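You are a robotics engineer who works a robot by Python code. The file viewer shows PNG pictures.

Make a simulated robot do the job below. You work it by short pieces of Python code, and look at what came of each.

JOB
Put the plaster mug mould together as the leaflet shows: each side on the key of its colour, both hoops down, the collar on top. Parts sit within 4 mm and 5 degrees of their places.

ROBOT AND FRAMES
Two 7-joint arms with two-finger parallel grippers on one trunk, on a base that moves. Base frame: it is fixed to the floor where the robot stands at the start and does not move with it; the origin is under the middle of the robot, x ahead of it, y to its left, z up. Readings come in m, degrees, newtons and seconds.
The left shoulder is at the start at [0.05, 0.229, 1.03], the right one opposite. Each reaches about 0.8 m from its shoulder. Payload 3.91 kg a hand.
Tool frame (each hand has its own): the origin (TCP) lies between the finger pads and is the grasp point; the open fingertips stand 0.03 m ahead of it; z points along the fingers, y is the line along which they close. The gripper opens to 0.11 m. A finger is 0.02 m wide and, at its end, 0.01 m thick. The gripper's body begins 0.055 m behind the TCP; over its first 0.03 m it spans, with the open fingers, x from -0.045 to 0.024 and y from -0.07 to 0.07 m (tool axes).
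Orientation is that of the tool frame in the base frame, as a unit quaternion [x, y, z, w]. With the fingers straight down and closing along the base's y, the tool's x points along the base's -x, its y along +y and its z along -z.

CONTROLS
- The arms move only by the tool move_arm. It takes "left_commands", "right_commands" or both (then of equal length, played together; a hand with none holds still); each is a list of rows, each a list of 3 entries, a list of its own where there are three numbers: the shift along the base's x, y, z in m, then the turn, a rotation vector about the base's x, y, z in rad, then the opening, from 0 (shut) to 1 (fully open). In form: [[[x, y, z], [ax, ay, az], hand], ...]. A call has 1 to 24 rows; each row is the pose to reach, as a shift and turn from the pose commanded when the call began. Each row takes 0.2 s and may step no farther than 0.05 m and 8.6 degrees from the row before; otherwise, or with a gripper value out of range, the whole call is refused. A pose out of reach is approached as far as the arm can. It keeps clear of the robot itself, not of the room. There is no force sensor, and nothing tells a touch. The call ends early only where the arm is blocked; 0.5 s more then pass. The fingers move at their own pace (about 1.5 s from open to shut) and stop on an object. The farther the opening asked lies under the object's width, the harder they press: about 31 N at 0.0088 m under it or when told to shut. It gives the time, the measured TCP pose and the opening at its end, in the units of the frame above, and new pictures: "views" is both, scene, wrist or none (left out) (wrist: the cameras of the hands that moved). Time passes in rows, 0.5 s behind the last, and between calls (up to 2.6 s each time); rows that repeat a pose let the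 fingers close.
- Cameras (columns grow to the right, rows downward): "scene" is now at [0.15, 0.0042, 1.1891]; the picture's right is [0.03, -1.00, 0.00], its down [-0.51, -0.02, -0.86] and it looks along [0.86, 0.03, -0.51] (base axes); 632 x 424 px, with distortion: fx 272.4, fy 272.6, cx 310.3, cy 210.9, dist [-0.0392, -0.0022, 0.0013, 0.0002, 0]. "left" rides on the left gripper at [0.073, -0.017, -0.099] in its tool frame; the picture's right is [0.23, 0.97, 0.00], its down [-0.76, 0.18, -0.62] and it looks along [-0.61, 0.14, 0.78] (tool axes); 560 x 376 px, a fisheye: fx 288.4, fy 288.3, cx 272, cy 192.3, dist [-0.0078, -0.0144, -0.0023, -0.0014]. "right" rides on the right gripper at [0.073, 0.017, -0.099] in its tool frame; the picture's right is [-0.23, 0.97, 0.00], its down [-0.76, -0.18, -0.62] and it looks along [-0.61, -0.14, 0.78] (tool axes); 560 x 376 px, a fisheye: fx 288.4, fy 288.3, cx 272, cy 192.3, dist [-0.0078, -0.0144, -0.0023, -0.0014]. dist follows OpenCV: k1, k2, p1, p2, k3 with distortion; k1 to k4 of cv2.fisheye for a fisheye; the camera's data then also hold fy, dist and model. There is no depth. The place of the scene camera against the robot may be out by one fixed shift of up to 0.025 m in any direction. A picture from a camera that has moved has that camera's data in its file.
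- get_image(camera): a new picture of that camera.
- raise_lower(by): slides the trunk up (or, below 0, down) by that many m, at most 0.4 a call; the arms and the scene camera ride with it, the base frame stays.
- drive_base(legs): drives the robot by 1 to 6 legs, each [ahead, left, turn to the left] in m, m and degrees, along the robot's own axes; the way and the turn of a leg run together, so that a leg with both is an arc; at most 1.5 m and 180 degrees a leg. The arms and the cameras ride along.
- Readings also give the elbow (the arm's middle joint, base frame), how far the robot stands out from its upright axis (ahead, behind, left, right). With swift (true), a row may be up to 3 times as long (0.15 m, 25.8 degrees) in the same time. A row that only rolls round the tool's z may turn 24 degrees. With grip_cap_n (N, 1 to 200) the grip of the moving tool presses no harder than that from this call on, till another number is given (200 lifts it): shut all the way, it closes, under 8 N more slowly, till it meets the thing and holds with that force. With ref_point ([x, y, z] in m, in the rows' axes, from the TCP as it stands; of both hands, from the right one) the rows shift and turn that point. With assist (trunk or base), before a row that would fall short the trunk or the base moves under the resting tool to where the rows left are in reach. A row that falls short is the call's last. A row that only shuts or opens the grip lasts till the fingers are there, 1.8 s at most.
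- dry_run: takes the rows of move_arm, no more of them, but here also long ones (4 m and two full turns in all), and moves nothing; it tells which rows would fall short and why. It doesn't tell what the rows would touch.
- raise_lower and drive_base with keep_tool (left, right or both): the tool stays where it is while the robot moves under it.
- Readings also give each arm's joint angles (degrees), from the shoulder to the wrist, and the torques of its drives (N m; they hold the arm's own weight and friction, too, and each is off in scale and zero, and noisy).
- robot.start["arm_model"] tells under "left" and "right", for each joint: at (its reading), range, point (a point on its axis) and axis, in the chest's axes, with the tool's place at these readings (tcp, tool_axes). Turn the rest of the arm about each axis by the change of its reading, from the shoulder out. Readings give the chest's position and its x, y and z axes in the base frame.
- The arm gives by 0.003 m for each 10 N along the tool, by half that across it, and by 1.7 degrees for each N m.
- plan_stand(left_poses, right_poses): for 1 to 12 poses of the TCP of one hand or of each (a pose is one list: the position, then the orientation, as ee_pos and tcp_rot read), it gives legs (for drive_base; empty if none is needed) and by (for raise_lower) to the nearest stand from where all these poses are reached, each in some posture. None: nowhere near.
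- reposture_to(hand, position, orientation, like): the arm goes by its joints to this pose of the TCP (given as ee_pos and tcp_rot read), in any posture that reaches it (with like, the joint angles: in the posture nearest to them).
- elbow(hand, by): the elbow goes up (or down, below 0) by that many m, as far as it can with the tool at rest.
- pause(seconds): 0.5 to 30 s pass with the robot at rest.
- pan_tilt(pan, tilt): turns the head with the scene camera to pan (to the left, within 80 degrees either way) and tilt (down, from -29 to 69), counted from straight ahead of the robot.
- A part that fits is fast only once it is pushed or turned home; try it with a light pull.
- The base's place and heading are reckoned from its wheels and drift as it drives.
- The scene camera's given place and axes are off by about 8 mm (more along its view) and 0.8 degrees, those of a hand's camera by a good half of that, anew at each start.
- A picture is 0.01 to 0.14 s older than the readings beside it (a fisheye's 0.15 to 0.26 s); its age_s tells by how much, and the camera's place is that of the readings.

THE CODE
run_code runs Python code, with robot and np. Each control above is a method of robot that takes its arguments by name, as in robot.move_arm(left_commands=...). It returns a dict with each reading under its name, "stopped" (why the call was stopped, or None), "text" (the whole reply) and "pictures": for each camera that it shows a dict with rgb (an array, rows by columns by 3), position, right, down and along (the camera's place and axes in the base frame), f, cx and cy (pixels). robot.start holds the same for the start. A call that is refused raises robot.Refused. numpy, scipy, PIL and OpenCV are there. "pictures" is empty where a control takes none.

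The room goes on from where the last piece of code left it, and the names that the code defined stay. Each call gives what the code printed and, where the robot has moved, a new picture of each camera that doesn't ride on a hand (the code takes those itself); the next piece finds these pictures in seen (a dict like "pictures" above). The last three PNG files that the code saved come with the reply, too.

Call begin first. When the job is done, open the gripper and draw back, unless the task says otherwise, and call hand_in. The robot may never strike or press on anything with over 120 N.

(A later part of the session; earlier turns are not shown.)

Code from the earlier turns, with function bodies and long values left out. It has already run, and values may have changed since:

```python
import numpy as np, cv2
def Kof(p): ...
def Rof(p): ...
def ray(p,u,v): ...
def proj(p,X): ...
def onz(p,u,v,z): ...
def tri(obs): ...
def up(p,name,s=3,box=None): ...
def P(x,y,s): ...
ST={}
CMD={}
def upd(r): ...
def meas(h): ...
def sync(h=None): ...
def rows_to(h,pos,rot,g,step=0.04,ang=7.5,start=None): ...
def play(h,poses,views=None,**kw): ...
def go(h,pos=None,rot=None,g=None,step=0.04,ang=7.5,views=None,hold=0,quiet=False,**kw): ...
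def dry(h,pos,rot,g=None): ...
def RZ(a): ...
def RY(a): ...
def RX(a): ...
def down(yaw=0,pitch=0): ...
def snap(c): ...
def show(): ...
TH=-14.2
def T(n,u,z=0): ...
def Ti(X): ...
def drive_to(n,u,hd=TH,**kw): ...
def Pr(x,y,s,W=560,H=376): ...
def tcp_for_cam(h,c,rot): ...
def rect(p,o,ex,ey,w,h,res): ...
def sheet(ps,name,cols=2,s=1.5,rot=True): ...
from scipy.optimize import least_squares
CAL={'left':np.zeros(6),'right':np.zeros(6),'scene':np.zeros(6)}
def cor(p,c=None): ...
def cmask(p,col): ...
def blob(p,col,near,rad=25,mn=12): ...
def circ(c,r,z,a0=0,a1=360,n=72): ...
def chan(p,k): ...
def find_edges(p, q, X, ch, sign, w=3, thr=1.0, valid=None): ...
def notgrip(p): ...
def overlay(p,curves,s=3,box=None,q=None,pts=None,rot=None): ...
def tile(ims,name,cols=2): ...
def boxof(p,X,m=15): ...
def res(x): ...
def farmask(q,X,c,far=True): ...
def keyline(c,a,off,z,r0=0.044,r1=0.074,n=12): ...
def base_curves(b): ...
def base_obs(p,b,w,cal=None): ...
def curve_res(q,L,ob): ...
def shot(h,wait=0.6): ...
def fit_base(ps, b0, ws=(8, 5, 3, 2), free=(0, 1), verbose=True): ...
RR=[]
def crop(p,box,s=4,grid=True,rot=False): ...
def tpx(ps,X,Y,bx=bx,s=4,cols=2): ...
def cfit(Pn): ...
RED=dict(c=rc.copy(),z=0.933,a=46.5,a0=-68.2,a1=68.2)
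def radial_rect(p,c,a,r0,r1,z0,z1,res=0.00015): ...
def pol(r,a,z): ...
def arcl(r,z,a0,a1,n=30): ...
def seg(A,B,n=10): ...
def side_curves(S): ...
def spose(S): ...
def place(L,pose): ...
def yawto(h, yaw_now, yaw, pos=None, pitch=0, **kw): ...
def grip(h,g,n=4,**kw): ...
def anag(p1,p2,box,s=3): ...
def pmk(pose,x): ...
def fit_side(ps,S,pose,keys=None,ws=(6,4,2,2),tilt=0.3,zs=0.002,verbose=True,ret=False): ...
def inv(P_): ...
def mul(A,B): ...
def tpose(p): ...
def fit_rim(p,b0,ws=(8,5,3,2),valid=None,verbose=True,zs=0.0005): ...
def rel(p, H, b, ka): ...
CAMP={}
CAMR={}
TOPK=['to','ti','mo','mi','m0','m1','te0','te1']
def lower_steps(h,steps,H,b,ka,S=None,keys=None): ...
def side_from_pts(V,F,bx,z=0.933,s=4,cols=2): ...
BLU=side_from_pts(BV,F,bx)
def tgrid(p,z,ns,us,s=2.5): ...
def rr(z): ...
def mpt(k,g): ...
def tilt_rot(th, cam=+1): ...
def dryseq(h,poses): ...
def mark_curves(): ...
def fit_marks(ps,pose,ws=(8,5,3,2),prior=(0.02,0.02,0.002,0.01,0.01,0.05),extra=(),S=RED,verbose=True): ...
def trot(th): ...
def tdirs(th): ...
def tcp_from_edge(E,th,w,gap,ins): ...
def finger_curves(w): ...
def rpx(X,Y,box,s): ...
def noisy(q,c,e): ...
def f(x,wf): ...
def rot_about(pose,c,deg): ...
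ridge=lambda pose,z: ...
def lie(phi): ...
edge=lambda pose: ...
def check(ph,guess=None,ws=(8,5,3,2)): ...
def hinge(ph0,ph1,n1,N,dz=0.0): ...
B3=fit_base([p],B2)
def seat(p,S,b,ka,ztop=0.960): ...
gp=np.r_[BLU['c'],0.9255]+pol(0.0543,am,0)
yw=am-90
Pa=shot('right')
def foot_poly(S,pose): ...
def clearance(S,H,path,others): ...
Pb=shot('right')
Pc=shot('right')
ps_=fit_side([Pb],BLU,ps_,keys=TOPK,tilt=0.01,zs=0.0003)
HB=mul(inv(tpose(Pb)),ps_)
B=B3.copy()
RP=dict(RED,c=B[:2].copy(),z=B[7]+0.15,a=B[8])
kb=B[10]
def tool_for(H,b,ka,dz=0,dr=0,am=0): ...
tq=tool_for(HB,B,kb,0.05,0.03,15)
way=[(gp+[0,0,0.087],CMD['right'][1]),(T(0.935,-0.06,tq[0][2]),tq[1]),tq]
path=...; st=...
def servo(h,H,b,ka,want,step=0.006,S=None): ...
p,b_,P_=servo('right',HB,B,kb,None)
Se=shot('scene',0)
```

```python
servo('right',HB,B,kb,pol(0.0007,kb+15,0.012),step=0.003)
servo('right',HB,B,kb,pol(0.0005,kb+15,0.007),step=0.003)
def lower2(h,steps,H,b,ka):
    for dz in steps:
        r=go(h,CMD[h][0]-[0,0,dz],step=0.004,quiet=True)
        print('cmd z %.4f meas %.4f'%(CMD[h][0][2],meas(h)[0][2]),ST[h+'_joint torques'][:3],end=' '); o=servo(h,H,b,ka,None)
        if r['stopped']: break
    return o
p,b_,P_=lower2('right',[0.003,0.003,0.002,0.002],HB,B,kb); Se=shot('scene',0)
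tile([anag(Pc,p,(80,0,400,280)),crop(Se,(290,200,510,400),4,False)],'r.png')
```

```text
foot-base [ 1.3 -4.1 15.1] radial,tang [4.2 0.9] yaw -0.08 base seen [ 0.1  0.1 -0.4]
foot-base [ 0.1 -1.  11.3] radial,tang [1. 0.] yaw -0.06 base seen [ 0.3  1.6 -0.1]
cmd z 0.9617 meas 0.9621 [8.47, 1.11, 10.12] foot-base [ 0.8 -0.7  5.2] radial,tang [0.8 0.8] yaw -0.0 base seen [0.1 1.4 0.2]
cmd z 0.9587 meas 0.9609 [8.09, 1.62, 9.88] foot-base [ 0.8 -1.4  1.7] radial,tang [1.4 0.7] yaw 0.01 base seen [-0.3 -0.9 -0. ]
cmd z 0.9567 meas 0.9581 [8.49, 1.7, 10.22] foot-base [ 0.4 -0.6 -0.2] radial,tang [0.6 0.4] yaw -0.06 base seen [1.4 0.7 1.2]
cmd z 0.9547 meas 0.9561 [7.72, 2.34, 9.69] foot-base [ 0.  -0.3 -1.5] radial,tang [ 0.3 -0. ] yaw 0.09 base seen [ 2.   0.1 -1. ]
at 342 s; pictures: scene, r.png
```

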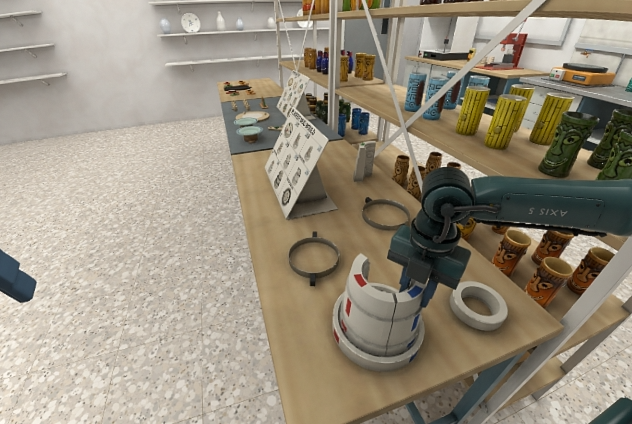

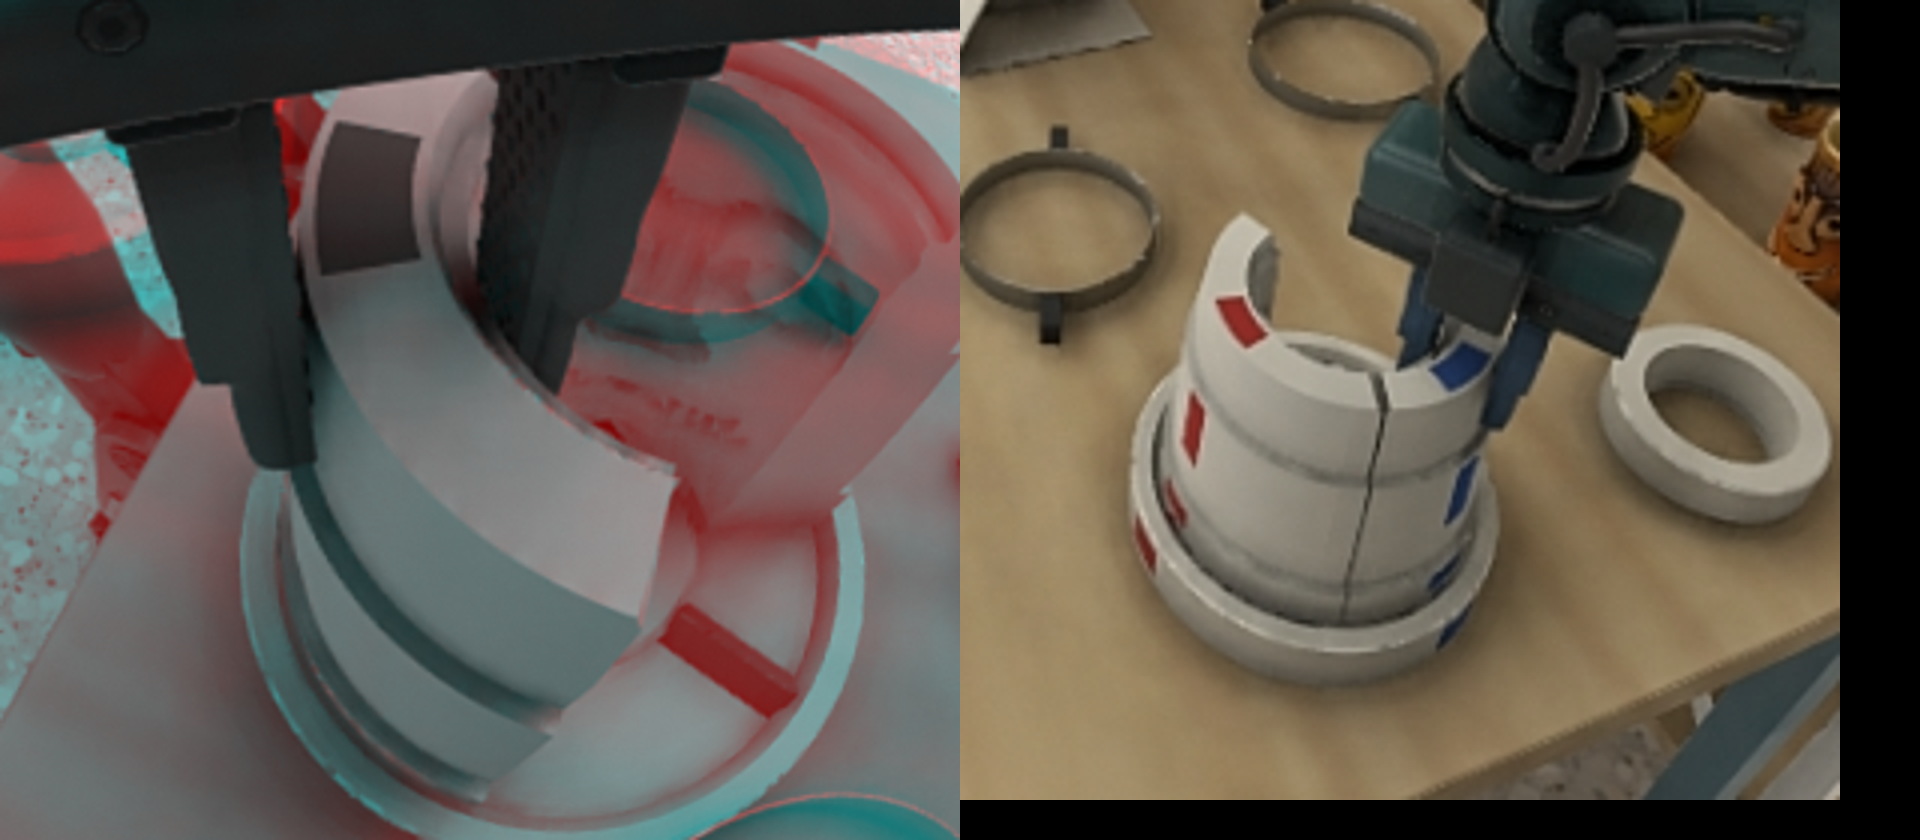

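```python
p,b_,P_=lower2('right',[0.0015,0.0015],HB,B,kb)
go('right',CMD['right'][0]+[0,0,0.002],quiet=True)
grip('right',0.034/0.11,4); grip('right',0.052/0.11,3)
go('right',CMD['right'][0]+[0,0,0.06],step=0.015)
p2=shot('right'); b_,SP,ps_=seat(p2,BLU,B,kb); Se=shot('scene',0)
RP_=dict(RED,c=b_[:2].copy(),z=b_[7]+0.15,a=b_[8])
tile([overlay(p2,place(side_curves(SP),spose(SP))[:2]+base_curves(b_)+place(side_curves(RP_),spose(RP_))[:2],3,(80,0,400,280)),crop(Se,(290,200,510,400),4,False)],'r.png')
```

```text
cmd z 0.9532 meas 0.9560 [6.77, 1.54, 8.2] foot-base [-0.2 -0.4 -1.3] radial,tang [ 0.3 -0.2] yaw 0.07 base seen [ 2.1  0.2 -1.3]
cmd z 0.9517 meas 0.9560 [5.19, 2.05, 5.9] foot-base [-0.1 -0.4 -1.4] radial,tang [ 0.3 -0.2] yaw 0.09 base seen [ 2.1  0.2 -1.2]
width 0.0345
width 0.0522
right at [ 0.7885 -0.239   1.0144] err mm [-0.473   2.1341  0.6832] rot err [-0.07 -0.22  0.12] w 0.0522 t 347.4
against its place: side d mm [0.3927 0.1342 0.0164] deg [ 0.   -0.    0.74] n 103 med 0.7
at 348 s; pictures: scene, r.png
```

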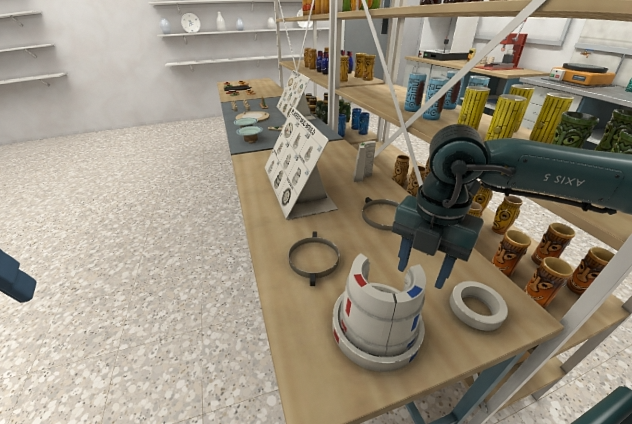

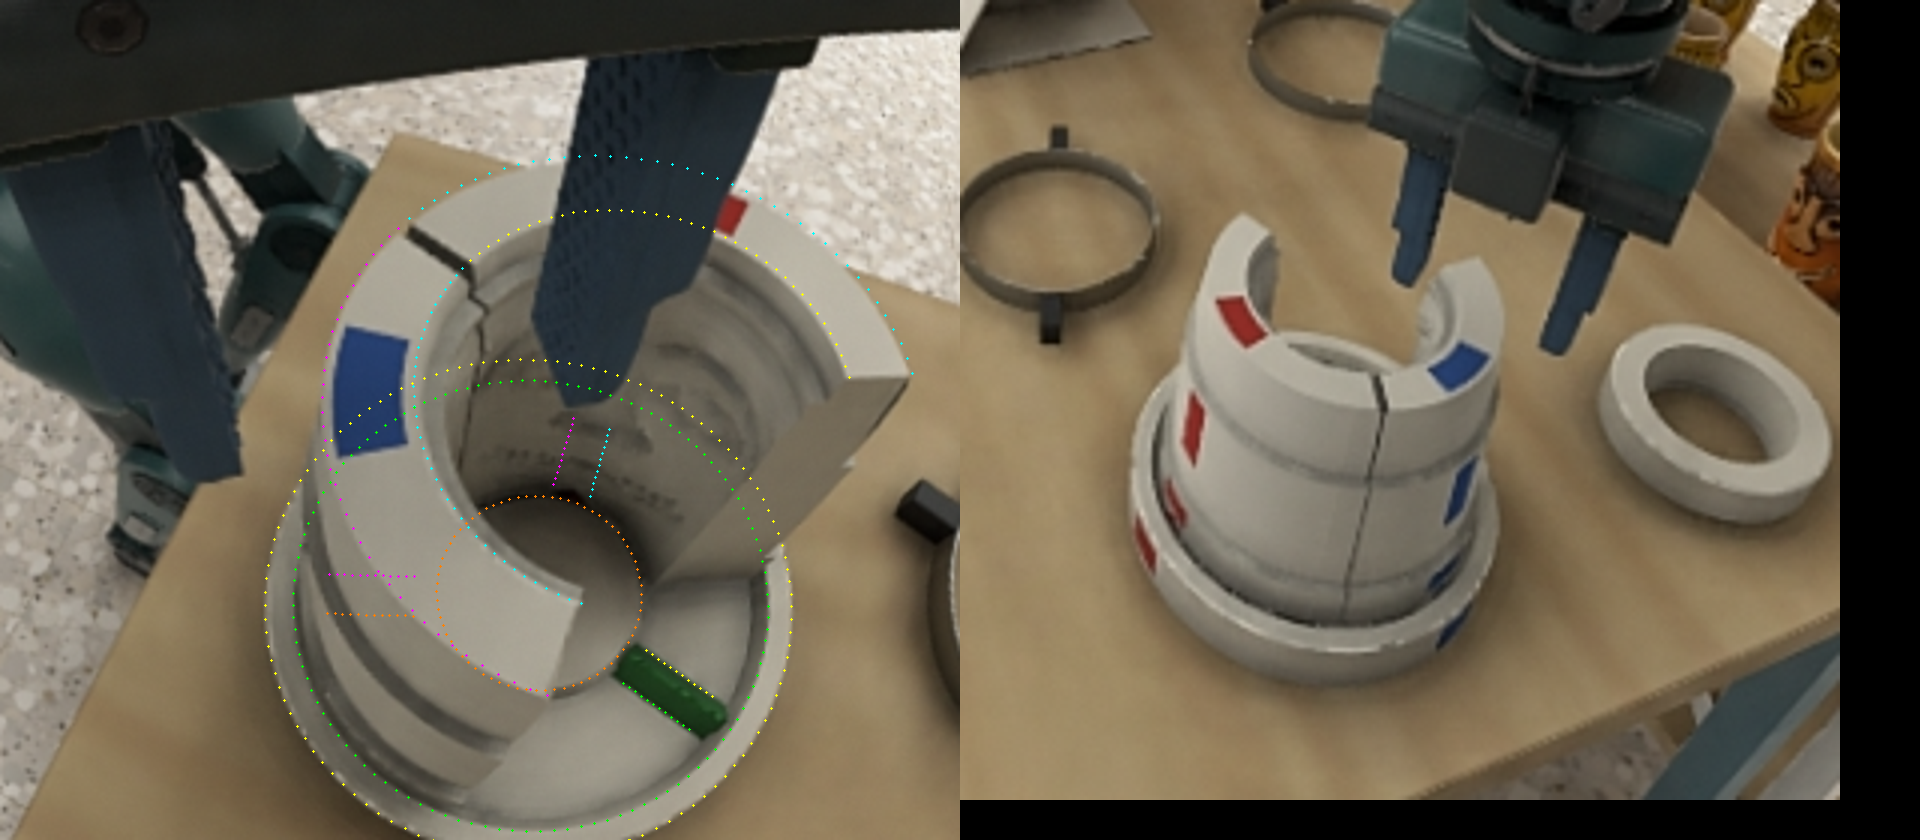

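```python
go('right',CMD['right'][0]+[0,0,0.04],quiet=True)
CV=[]
yawto('right',yw,TH,pos=T(1.0,-0.05,1.0)) if False else None
go('right',T(0.96,-0.05,1.05),quiet=True)
yawto('right',yw,TH,pos=T(1.05,-0.05,0.96)); yw=TH; CV.append(shot('right'))
yawto('right',yw,TH+80,pos=T(1.05,-0.06,0.92)); yw=TH+80; CV.append(shot('right'))
go('right',T(1.06,-0.13,0.90),down(yw,25)); CV.append(shot('right')); print(ST['right_joint angles'])
go('right',T(1.0,-0.10,1.10),down(yw,0),quiet=True)
go('right',T(0.72,-0.05,1.13),down(yw,0)); show()
bx=(130,0,400,230); tile([crop(p,bx,3) for p in CV],'r.png')
```

```text
right at [ 1.003  -0.3059  0.961 ] err [-2.6522  0.145   1.    ] j [73.2, 94.4, -81.8, 99.3, -89.7, 81.4, -84.6]
right at [ 1.003  -0.3148  0.9214] err [-0.1992  0.9395  1.4   ] j [66.0, 94.3, -82.3, 99.4, -90.7, 74.1, -164.3]
right at [ 0.9953 -0.386   0.9009] err mm [-0.4221  0.0537  0.9   ] rot err [-0.08  0.19  0.08] w 0.0522 t 359.4
[67.6, 117.2, -101.6, 117.9, -105.2, 33.3, -161.2]
right at [ 0.6843 -0.223   1.1295] err mm [-1.4353  2.0936 -0.5   ] rot err [-0.29 -0.19  0.12] w 0.0522 t 364.4
time_s 364.4
left_ee_pos [0.2721, -0.1281, 1.1804]
left_tcp_rot [-0.615, 0.778, 0.08, 0.104]
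left_grip_width 0.1099
left_joint angles [111.4, 60.1, -74.8, 128.1, 105.7, -104.1, 70.5]
left_elbow [-0.0177, -0.2014, 1.2571]
right_ee_pos [0.6843, -0.223, 1.1295]
right_tcp_rot [-0.544, 0.839, -0.003, 0.0]
right_grip_width 0.0522
right_joint angles [85.0, 49.6, -57.0, 122.6, -76.0, 116.4, -93.9]
right_elbow [0.9098, -0.3673, 1.1844]
robot x, y, heading [0.4075, -0.5176, 76.8]
stands out [0.397, 0.295, 0.551, 0.523]
chest position [0.4074, -0.5175, 1.191]
trunk travel left (down, up) [-0.412, 0.091]
head pan, tilt [-20.0, 35.0]
at 364 s; pictures: scene, r.png
```

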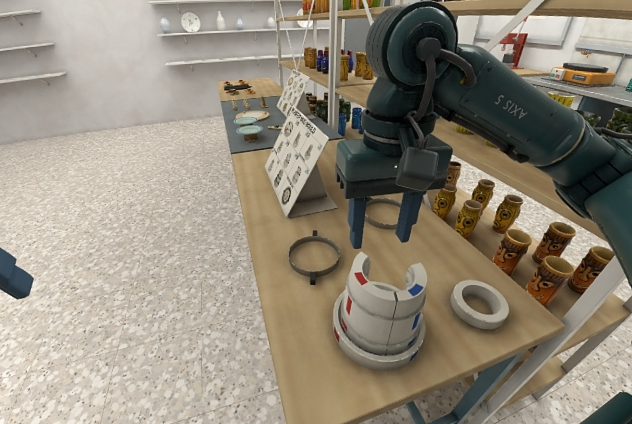

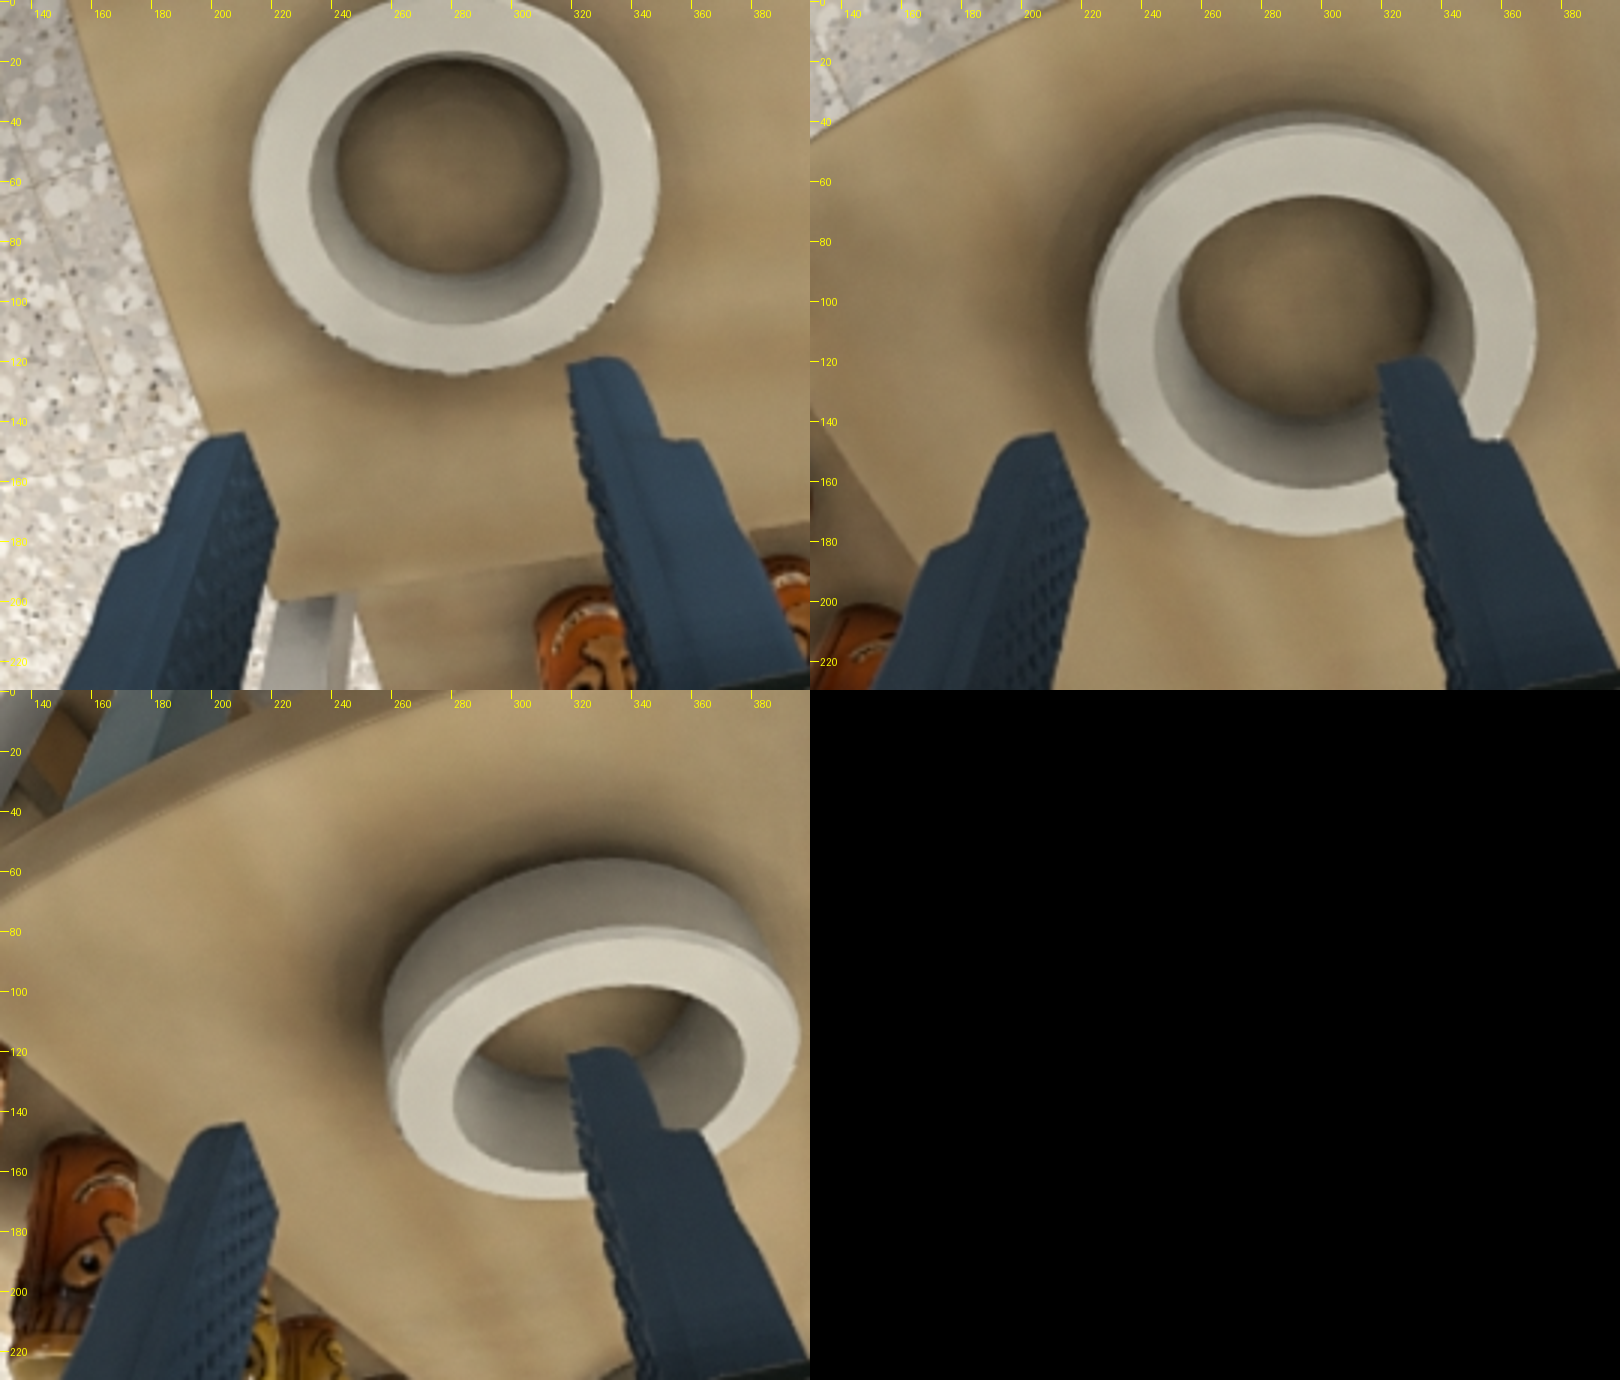

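```python
def ring_fit(ps,x0,ws=(10,6,4,2,2),pri=None):
    # x: cx,cy,ztop,Rout,Rin
    x=np.array(x0,float); mk=lambda x:[circ(x[:2],x[3],x[2]-0.002,n=120),circ(x[:2],x[4],x[2],n=90)]
    for w in ws:
        O=[]
        for p in ps:
            q=cor(p); ng=notgrip(p); L=mk(x)
            ix,uv,nr=find_edges(p,q,L[0],'S',0,w,4,ng); k=farmask(q,L[0],x)[ix]<-0.02; o=[(0,ix[k],uv[k],nr[k])]
            o.append((1,)+find_edges(p,q,L[1],'L',0,w,5,ng)); O.append(o)
        f=lambda y: np.concatenate([curve_res(cor(p),mk(y),o) for p,o in zip(ps,O)]+([] if pri is None else [(y-x0)/pri]))
        s=least_squares(f,x,loss='cauchy',f_scale=0.7,x_scale=1e-3); x=s.x
    print('ring',x,Ti(np.r_[x[:2],0]),'n',len(s.fun),'med',np.median(abs(s.fun)).round(2)); return x,mk(x)
c0,e=tri([tpx(CV,455,187,bx,3),tpx(CV,1314,340,bx,3),tpx(CV,598,1078,bx,3)]); print(c0,e)
COL,Lc=ring_fit(CV,[c0[0],c0[1],c0[2],0.057,0.04])
tile([overlay(p,Lc+[circ(COL[:2],COL[3],0.787),circ(COL[:2],0.037,0.779)],3,bx,rot=False) for p in CV],'r.png')
r=upd(robot.pan_tilt(pan=0,tilt=35))
r=drive_to(0.12,-0.41,hd=ST['robot x, y, heading'][2]); r=drive_to(0.12,0.12,hd=ST['robot x, y, heading'][2]); r=drive_to(0.15,0.33); show()
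```

```text
[ 0.9929 -0.2899  0.8125] [0.0015 0.0014 0.001 ]
ring [ 0.9934 -0.2899  0.8179  0.057   0.0398] [ 1.0342 -0.0374  0.    ] n 469 med 0.5
drove [[-0.0011603832295389812, 0.40210157651060746, 0]] None now n,u [ 0.1231 -0.4067] 77.1
drove [[0.5266570577503489, -0.008816599494660777, 0]] None now n,u [0.1245 0.1172] 76.5
drove [[0, 0, -90.7], [0.025452963957205234, 0.212765637234833, 0]] None now n,u [0.1549 0.3285] -14.4
time_s 379.6
left_ee_pos [0.6203, 0.4145, 1.1802]
left_tcp_rot [0.12, 0.984, -0.016, 0.129]
left_grip_width 0.1099
left_joint angles [111.3, 60.1, -74.8, 128.1, 105.7, -104.1, 70.5]
left_elbow [0.5494, 0.7075, 1.2587]
right_ee_pos [0.521, 0.0017, 1.1298]
right_tcp_rot [0.213, 0.977, 0.0, -0.001]
right_grip_width 0.0522
right_joint angles [84.9, 49.8, -56.9, 122.7, -76.0, 116.3, -94.1]
right_elbow [0.3778, -0.222, 1.1814]
robot x, y, heading [0.2308, 0.2805, -14.4]
stands out [0.397, 0.295, 0.551, 0.524]
chest position [0.2296, 0.2822, 1.1911]
trunk travel left (down, up) [-0.411, 0.092]
head pan, tilt [0.0, 35.0]
at 380 s; pictures: scene, r.png
```

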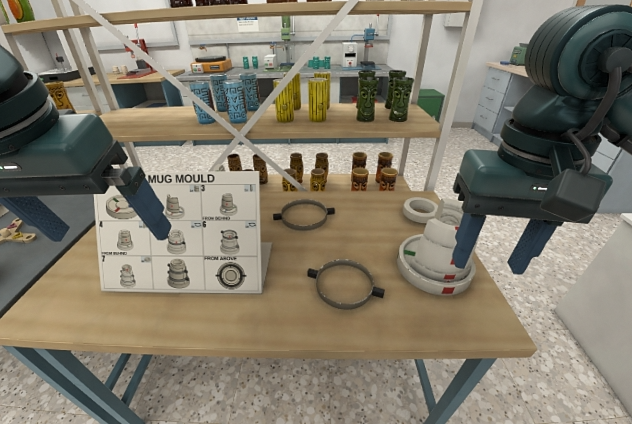

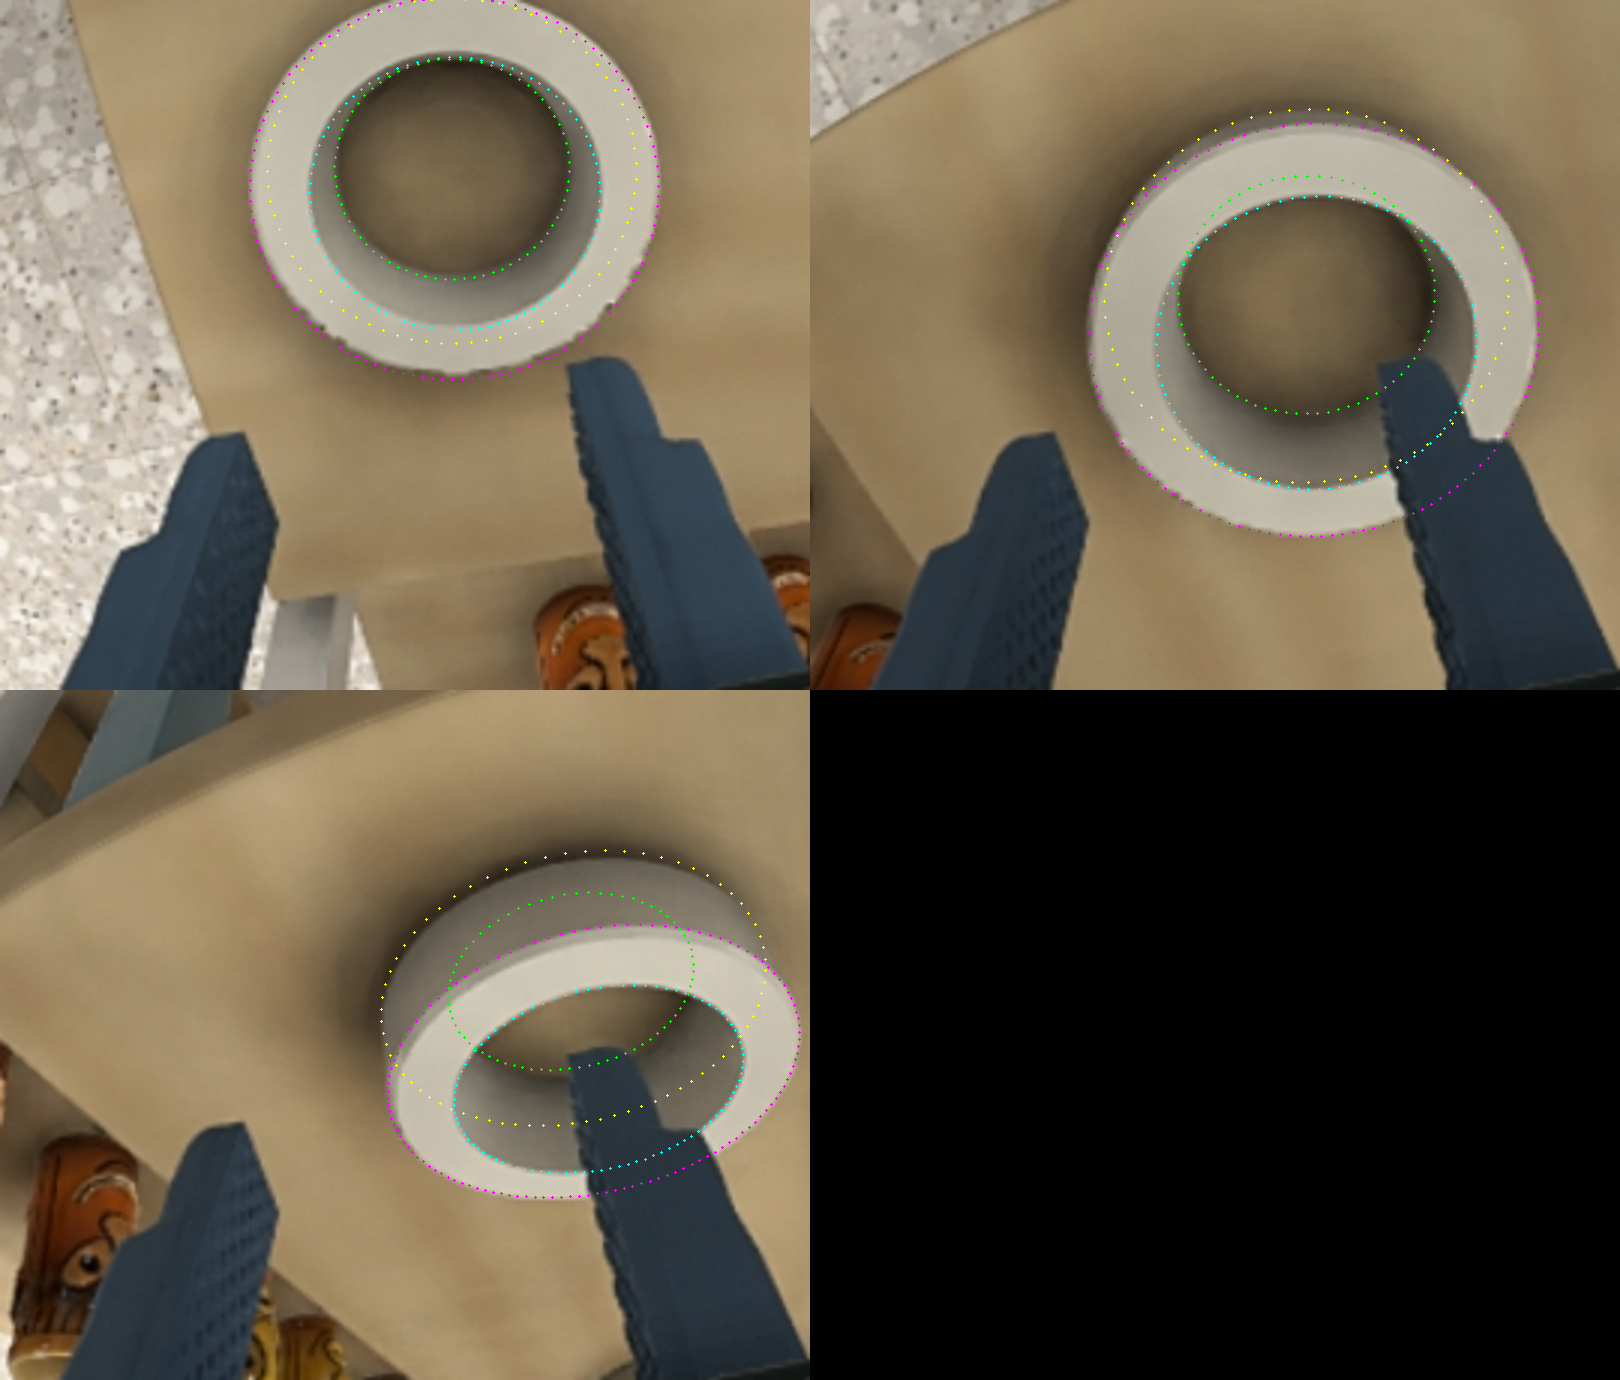

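```python
r=drive_to(0.39,0.34)
go('right',T(0.78,-0.03,1.08),down(TH,0)); yw=TH
p=shot('right'); 
allL=[q for q in[shot('left',0)]]
CAMP['left']=np.array([0.0733,-0.0173,-0.0984]); CAMR['left']=np.diag([1,-1,1])@CAMR['right']@np.diag([-1,1,1])
print(tpose(allL[0])[0],meas('left')[0],np.degrees((tpose(allL[0])[1]*meas('left')[1].inv()).as_rotvec()))
go('left',T(0.80,0.58,1.19),down(TH,10))
go('left',T(1.0,0.61,1.16),down(TH,12)); show()
G=[shot('left')]
sheet([p,G[0]],'r.png')
```

```text
drove [[0.23501932226661593, 0.012274080001356488, 0]] None now n,u [0.3901 0.3439] -13.9
right at [ 0.7484 -0.2209  1.0805] err mm [-0.4082 -0.4769  0.5   ] rot err [-0.01 -0.11  0.31] w 0.0522 t 383.7
[0.8521 0.3692 1.181 ] [0.8525 0.3686 1.1795] [-0.1225 -0.0494  0.0167]
left at [0.9182 0.3648 1.191 ] err mm [ 0.3654 -1.2324  1.    ] rot err [-0.13 -0.05 -0.23] w 0.1099 t 385.3
left at [1.1192 0.346  1.161 ] err mm [ 0.1171 -0.0543  1.    ] rot err [-0.27  0.35 -0.39] w 0.1099 t 387.0
time_s 387.0
left_ee_pos [1.1192, 0.346, 1.161]
left_tcp_rot [0.126, 0.987, -0.016, 0.101]
left_grip_width 0.1099
left_joint angles [103.3, 33.4, -83.4, 60.4, 87.8, -96.8, 26.5]
left_elbow [0.8563, 0.5326, 1.2566]
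right_ee_pos [0.7483, -0.2204, 1.0808]
right_tcp_rot [0.121, 0.993, 0.0, 0.001]
right_grip_width 0.0522
right_joint angles [71.7, 74.6, -53.6, 111.2, -87.7, 109.1, -144.6]
right_elbow [0.4756, -0.3068, 1.1709]
robot x, y, heading [0.463, 0.2376, -13.9]
stands out [0.644, 0.295, 0.446, 0.591]
chest position [0.4614, 0.2378, 1.1909]
trunk travel left (down, up) [-0.411, 0.092]
head pan, tilt [0.0, 35.0]
at 388 s; pictures: scene, r.png
```

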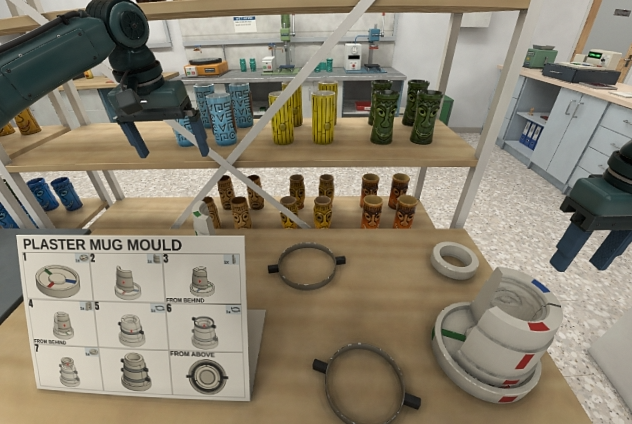

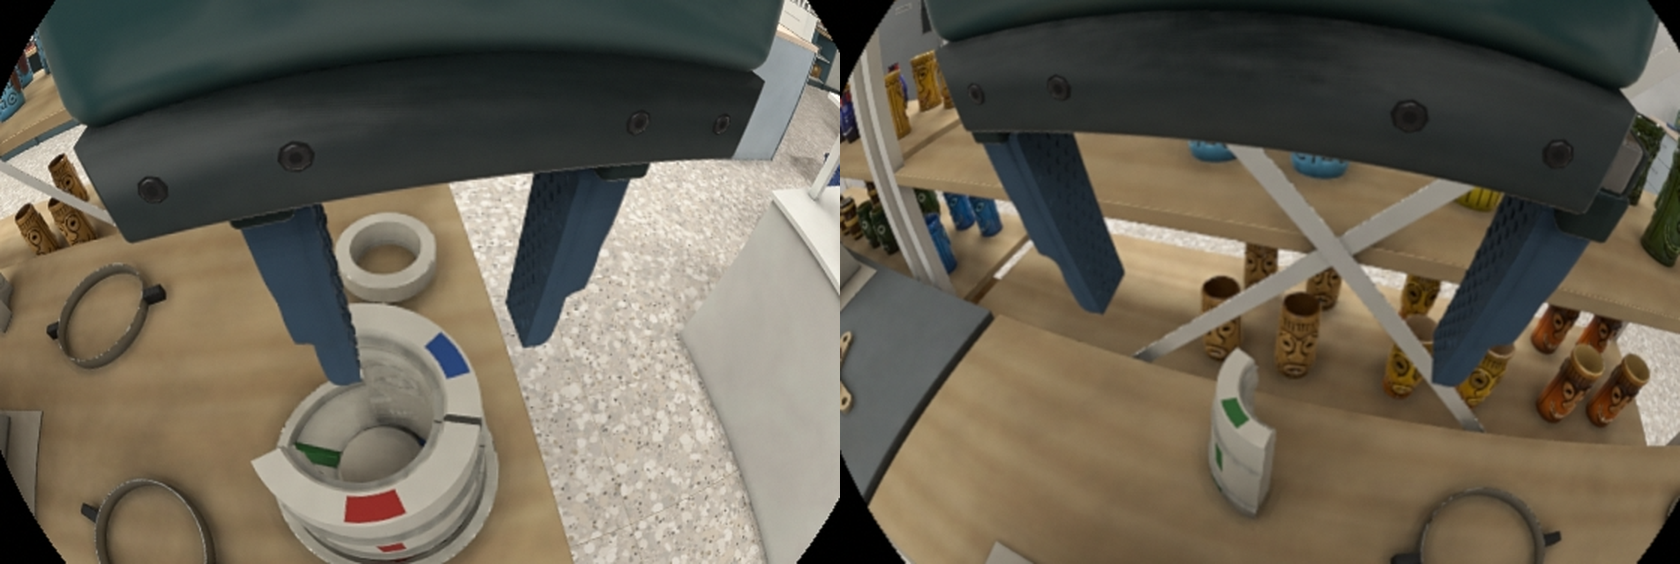

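```python
pr=RR[5]; TP=tpose(pr); 
def intool(p,uv,axis,val):
    o,d=ray(cor(p),*uv); Tq=inv(tpose(p)); o=place([o],Tq)[0]; d=Tq[1].apply(d); return o+d*(val-o[axis])/d[axis]
Rpts=[(305,380),(591,313),(1277,246),(1443,247),(257,486),(1458,343)]; Lpts=[(271,188),(437,176),(1138,232),(1435,309),(255,260),(1492,427)]
X3=[intool(pr,Pr(*a,3),0,0.024) for a in Rpts]+[intool(pr,Pr(*a,3),0,xx) for a,xx in[((548,793),.01),((1201,657),.01),((1154,577),-.01)]]
print(np.array(X3))
# left sees the mirror image of what right sees
X3m=[X3[i]*[1,-1,1] for i in(3,2,1,0,5,4)]+[X3[6]*[1,-1,1],X3[7]*[1,-1,1],X3[8]*[1,-1,1]]
Luv=[Pr(*a,3) for a in Lpts+[(1188,765),(526,627),(568,546)]]
pl=G[0]
f=lambda c: np.r_[(proj(cor(pl,c),place([np.array(X3m)],tpose(pl))[0])-np.array(Luv)).ravel(),c[:3]/0.005*.5,c[3:]/0.008*.5]
s=least_squares(f,np.zeros(6),x_scale=1e-3); CAL['left']=s.x; print(CAMR['left']@s.x[:3]*1000,np.degrees(s.x[3:]),s.fun.round(1))
X=onz(cor(pl),*Pr(1233-840,411,1.5),0.9295); print('green mark',Ti(X))
dryseq('left',[(T(1.06,0.62,1.08),down(TH,15)),(T(1.07,0.62,1.0),down(TH,18)),(T(1.08,0.62,0.925),down(TH+10,18))])
```

```text
[[ 0.024   0.0445 -0.0641]
 [ 0.024   0.0247 -0.064 ]
 [ 0.024  -0.0239 -0.0637]
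 [ 0.024  -0.0437 -0.0638]
 [ 0.024   0.0528 -0.0563]
 [ 0.024  -0.053  -0.0522]
 [ 0.01    0.0555  0.0294]
 [ 0.01   -0.056   0.0289]
 [-0.01   -0.0563  0.0318]]
[-4.0053 -2.3503  9.5252] [ 0.7421  0.6828 -0.7368] [-1.   2.3  0.2  1.5 -0.1  1.1 -1.2  0.4 -1.2 -7.7  0.8 -0.2  1.3 -1.7  2.2  2.1 -0.6  1.4 -0.3 -0.3  1.   0.8  0.7 -0.8]
green mark [1.0879 0.6491 0.9295]
every row is in reach
at 388 s; pictures: scene
```

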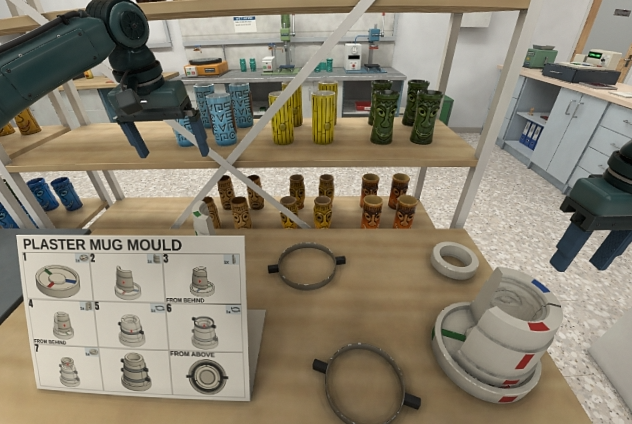

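```python
X3m=np.array([[.024,.0441,-.064],[.024,.0243,-.0639],[.024,-.0243,-.0639],[.024,-.0441,-.064],[.024,.0528,-.0563],[.024,-.0528,-.0563],[.01,-.0557,.0292],[.01,.0557,.0292],[-.01,.0563,.0318]])
f=lambda c: np.r_[(proj(cor(pl,c),place([np.array(X3m)],tpose(pl))[0])-np.array(Luv)).ravel(),c[:3]/0.005*.5,c[3:]/0.008*.5]
s=least_squares(f,np.zeros(6),x_scale=1e-3,loss='soft_l1'); CAL['left']=s.x; print(CAMR['left']@s.x[:3]*1000,np.degrees(s.x[3:]),s.fun.round(1))
def forearm(h):
    pos,rot=meas(h); wr=pos-rot.apply([0,0,0.19]); el=np.array(ST[h+'_elbow']); a,b=Ti(el),Ti(wr)
    t=(0.865-a[0])/(b[0]-a[0]); print('elbow',a,'wrist',b,'forearm over leaflet edge',a+t*(b-a),'j',ST[h+'_joint angles'],'chest',ST['chest position'][2])
go('left',T(1.06,0.64,1.10),down(TH,12),g=0.07/0.11,step=0.025); G.append(shot('left')); forearm('left')
go('left',T(1.075,0.61,1.03),down(TH+20,15),step=0.02); G.append(shot('left')); forearm('left')
bx=(160,0,380,220); tile([crop(p,bx) for p in G],'r.png')
```

```text
[-3.7257 -1.3487  8.9971] [ 0.7867  0.3759 -0.0988] [-0.5  0.1  0.  -0.2 -0.3 -0.7  0.1  0.2  2.7  0.4  0.4  0.4 -0.3 -0.4  0.6  0.1 -1.1  0.  -0.2 -0.3  0.9  0.9  0.4 -0.1]
left at [1.1834 0.3617 1.1028] err mm [-1.2088  1.2808  2.8   ] rot err [-0.31  0.12 -0.27] w 0.0702 t 388.8
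elbow [0.7272 0.6792 1.2309] wrist [1.019  0.6423 1.2886] forearm over leaflet edge [0.865  0.6618 1.2581] j [97.6, 23.6, -83.9, 35.3, 84.5, -89.1, 11.1] chest 1.1909
left at [1.1907 0.3274 1.0305] err mm [-1.0913 -0.2562  0.5   ] rot err [-0.06 -0.08 -0.03] w 0.0702 t 390.6
elbow [0.7353 0.6623 1.1992] wrist [1.0274 0.5932 1.2142] forearm over leaflet edge [0.865  0.6316 1.2058] j [90.9, 20.3, -85.6, 37.8, 77.7, -81.3, 37.6] chest 1.1909
at 391 s; pictures: scene, r.png
```

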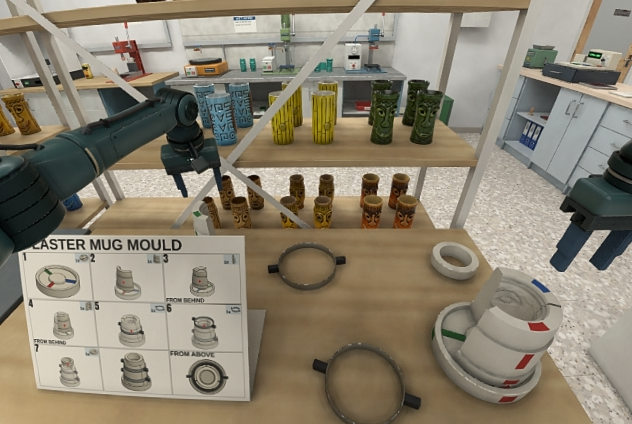

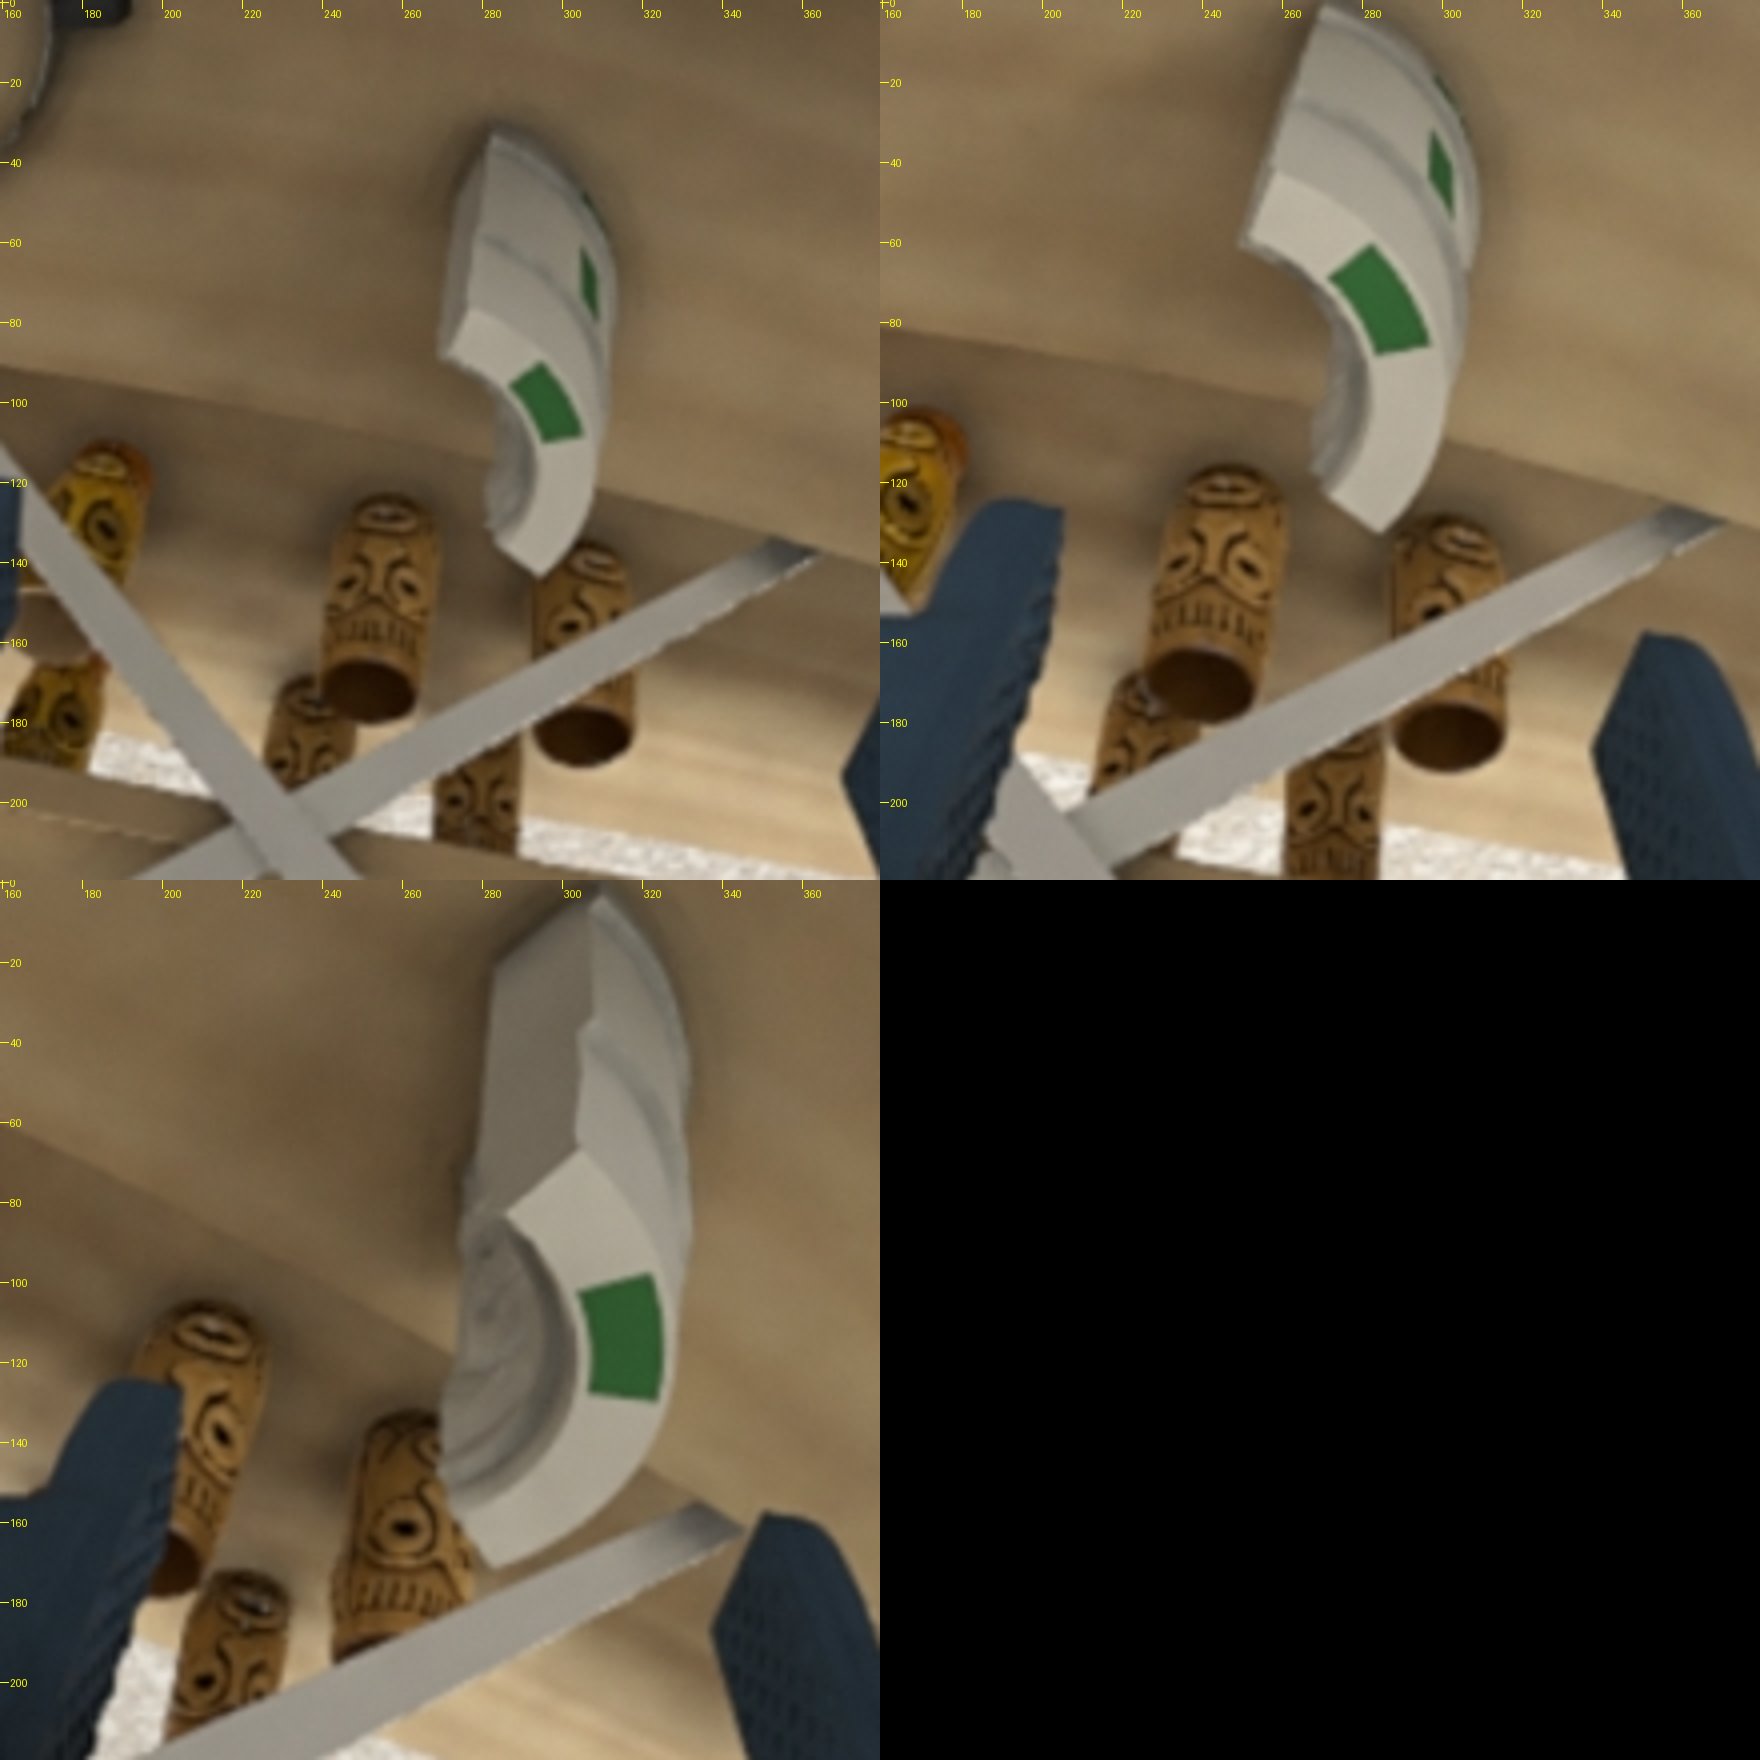

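```python
F=dict(o1=[(470,309),(1277,170),(580,1149)],i1=[(448,351),(1250,232),(507,1212)],o0=[(541,577),(1381,532),(493,1568)],i0=[(497,540),(1327,491),(456,1518)],
mo1=[(542,361),(1371,243),(651,1272)],mi1=[(508,385),(1328,278),(577,1293)],mo0=[(584,436),(1432,345),(658,1402)],mi0=[(543,444),(1376,356),(588,1392)])
GRN=side_from_pts(G,F,bx,z=0.9295); print(GRN,Ti(np.r_[GRN['c'],0]),GRN['a']-TH)
print(side_from_pts(G,{k:v[2:] for k,v in F.items()},bx,z=0.9295))
GRN.update(a0=-68.3,a1=38.2)
am=GRN['a']-15; gp=np.r_[GRN['c'],0.9255]+pol(0.0543,am,0); print(Ti(gp),am-90-TH)
for pit in(15,20,25):
    dryseq('left',[(gp+[0,0,0.06],down(am-90,pit)),(gp,down(am-90,pit)),(gp+[0,0,0.10],down(am-90,pit))])
```

```text
[   1.2417    0.3112    0.9293 -243.1608  -66.6172   38.0156   13.5555] rms 0.9704655355130957
{'c': array([1.2417, 0.3112]), 'z': np.float64(0.9292832542254572), 'a': np.float64(-243.16081008063736), 'a0': np.float64(-66.61719448162933), 'a1': np.float64(38.0155879401558)} [1.1274 0.6063 0.    ] -228.96081008063737
[   1.243     0.3114    0.9294 -242.599   -67.5425   37.9135   13.5271] rms 0.37609631459898474
{'c': array([1.243 , 0.3114]), 'z': np.float64(0.929410731751641), 'a': np.float64(-242.59904268045855), 'a0': np.float64(-67.54252775696631), 'a1': np.float64(37.91350104587624)}
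[1.1036 0.6551 0.9255] -333.9608100806374
left hand would fall short: row 1, 2, 3 (row 1: the arm is stretched; short by 0.024 m and 2.0 degrees; no clear posture reaches the last pose from here; it does with the base 0.1 m ahead and 0.0 to the left; it does with the tool turned by [6.0, -29.0, 0.0] degrees about the base axes; with assist the robot looks for a place from which the rows are in reach)
left hand would fall short: row 2 (row 2: the arm is stretched; short by 0.02 m and 0.0 degrees; another posture of the arm reaches the last pose; with assist the robot looks for a place from which the rows are in reach)
every row is in reach
at 391 s; pictures: scene
```

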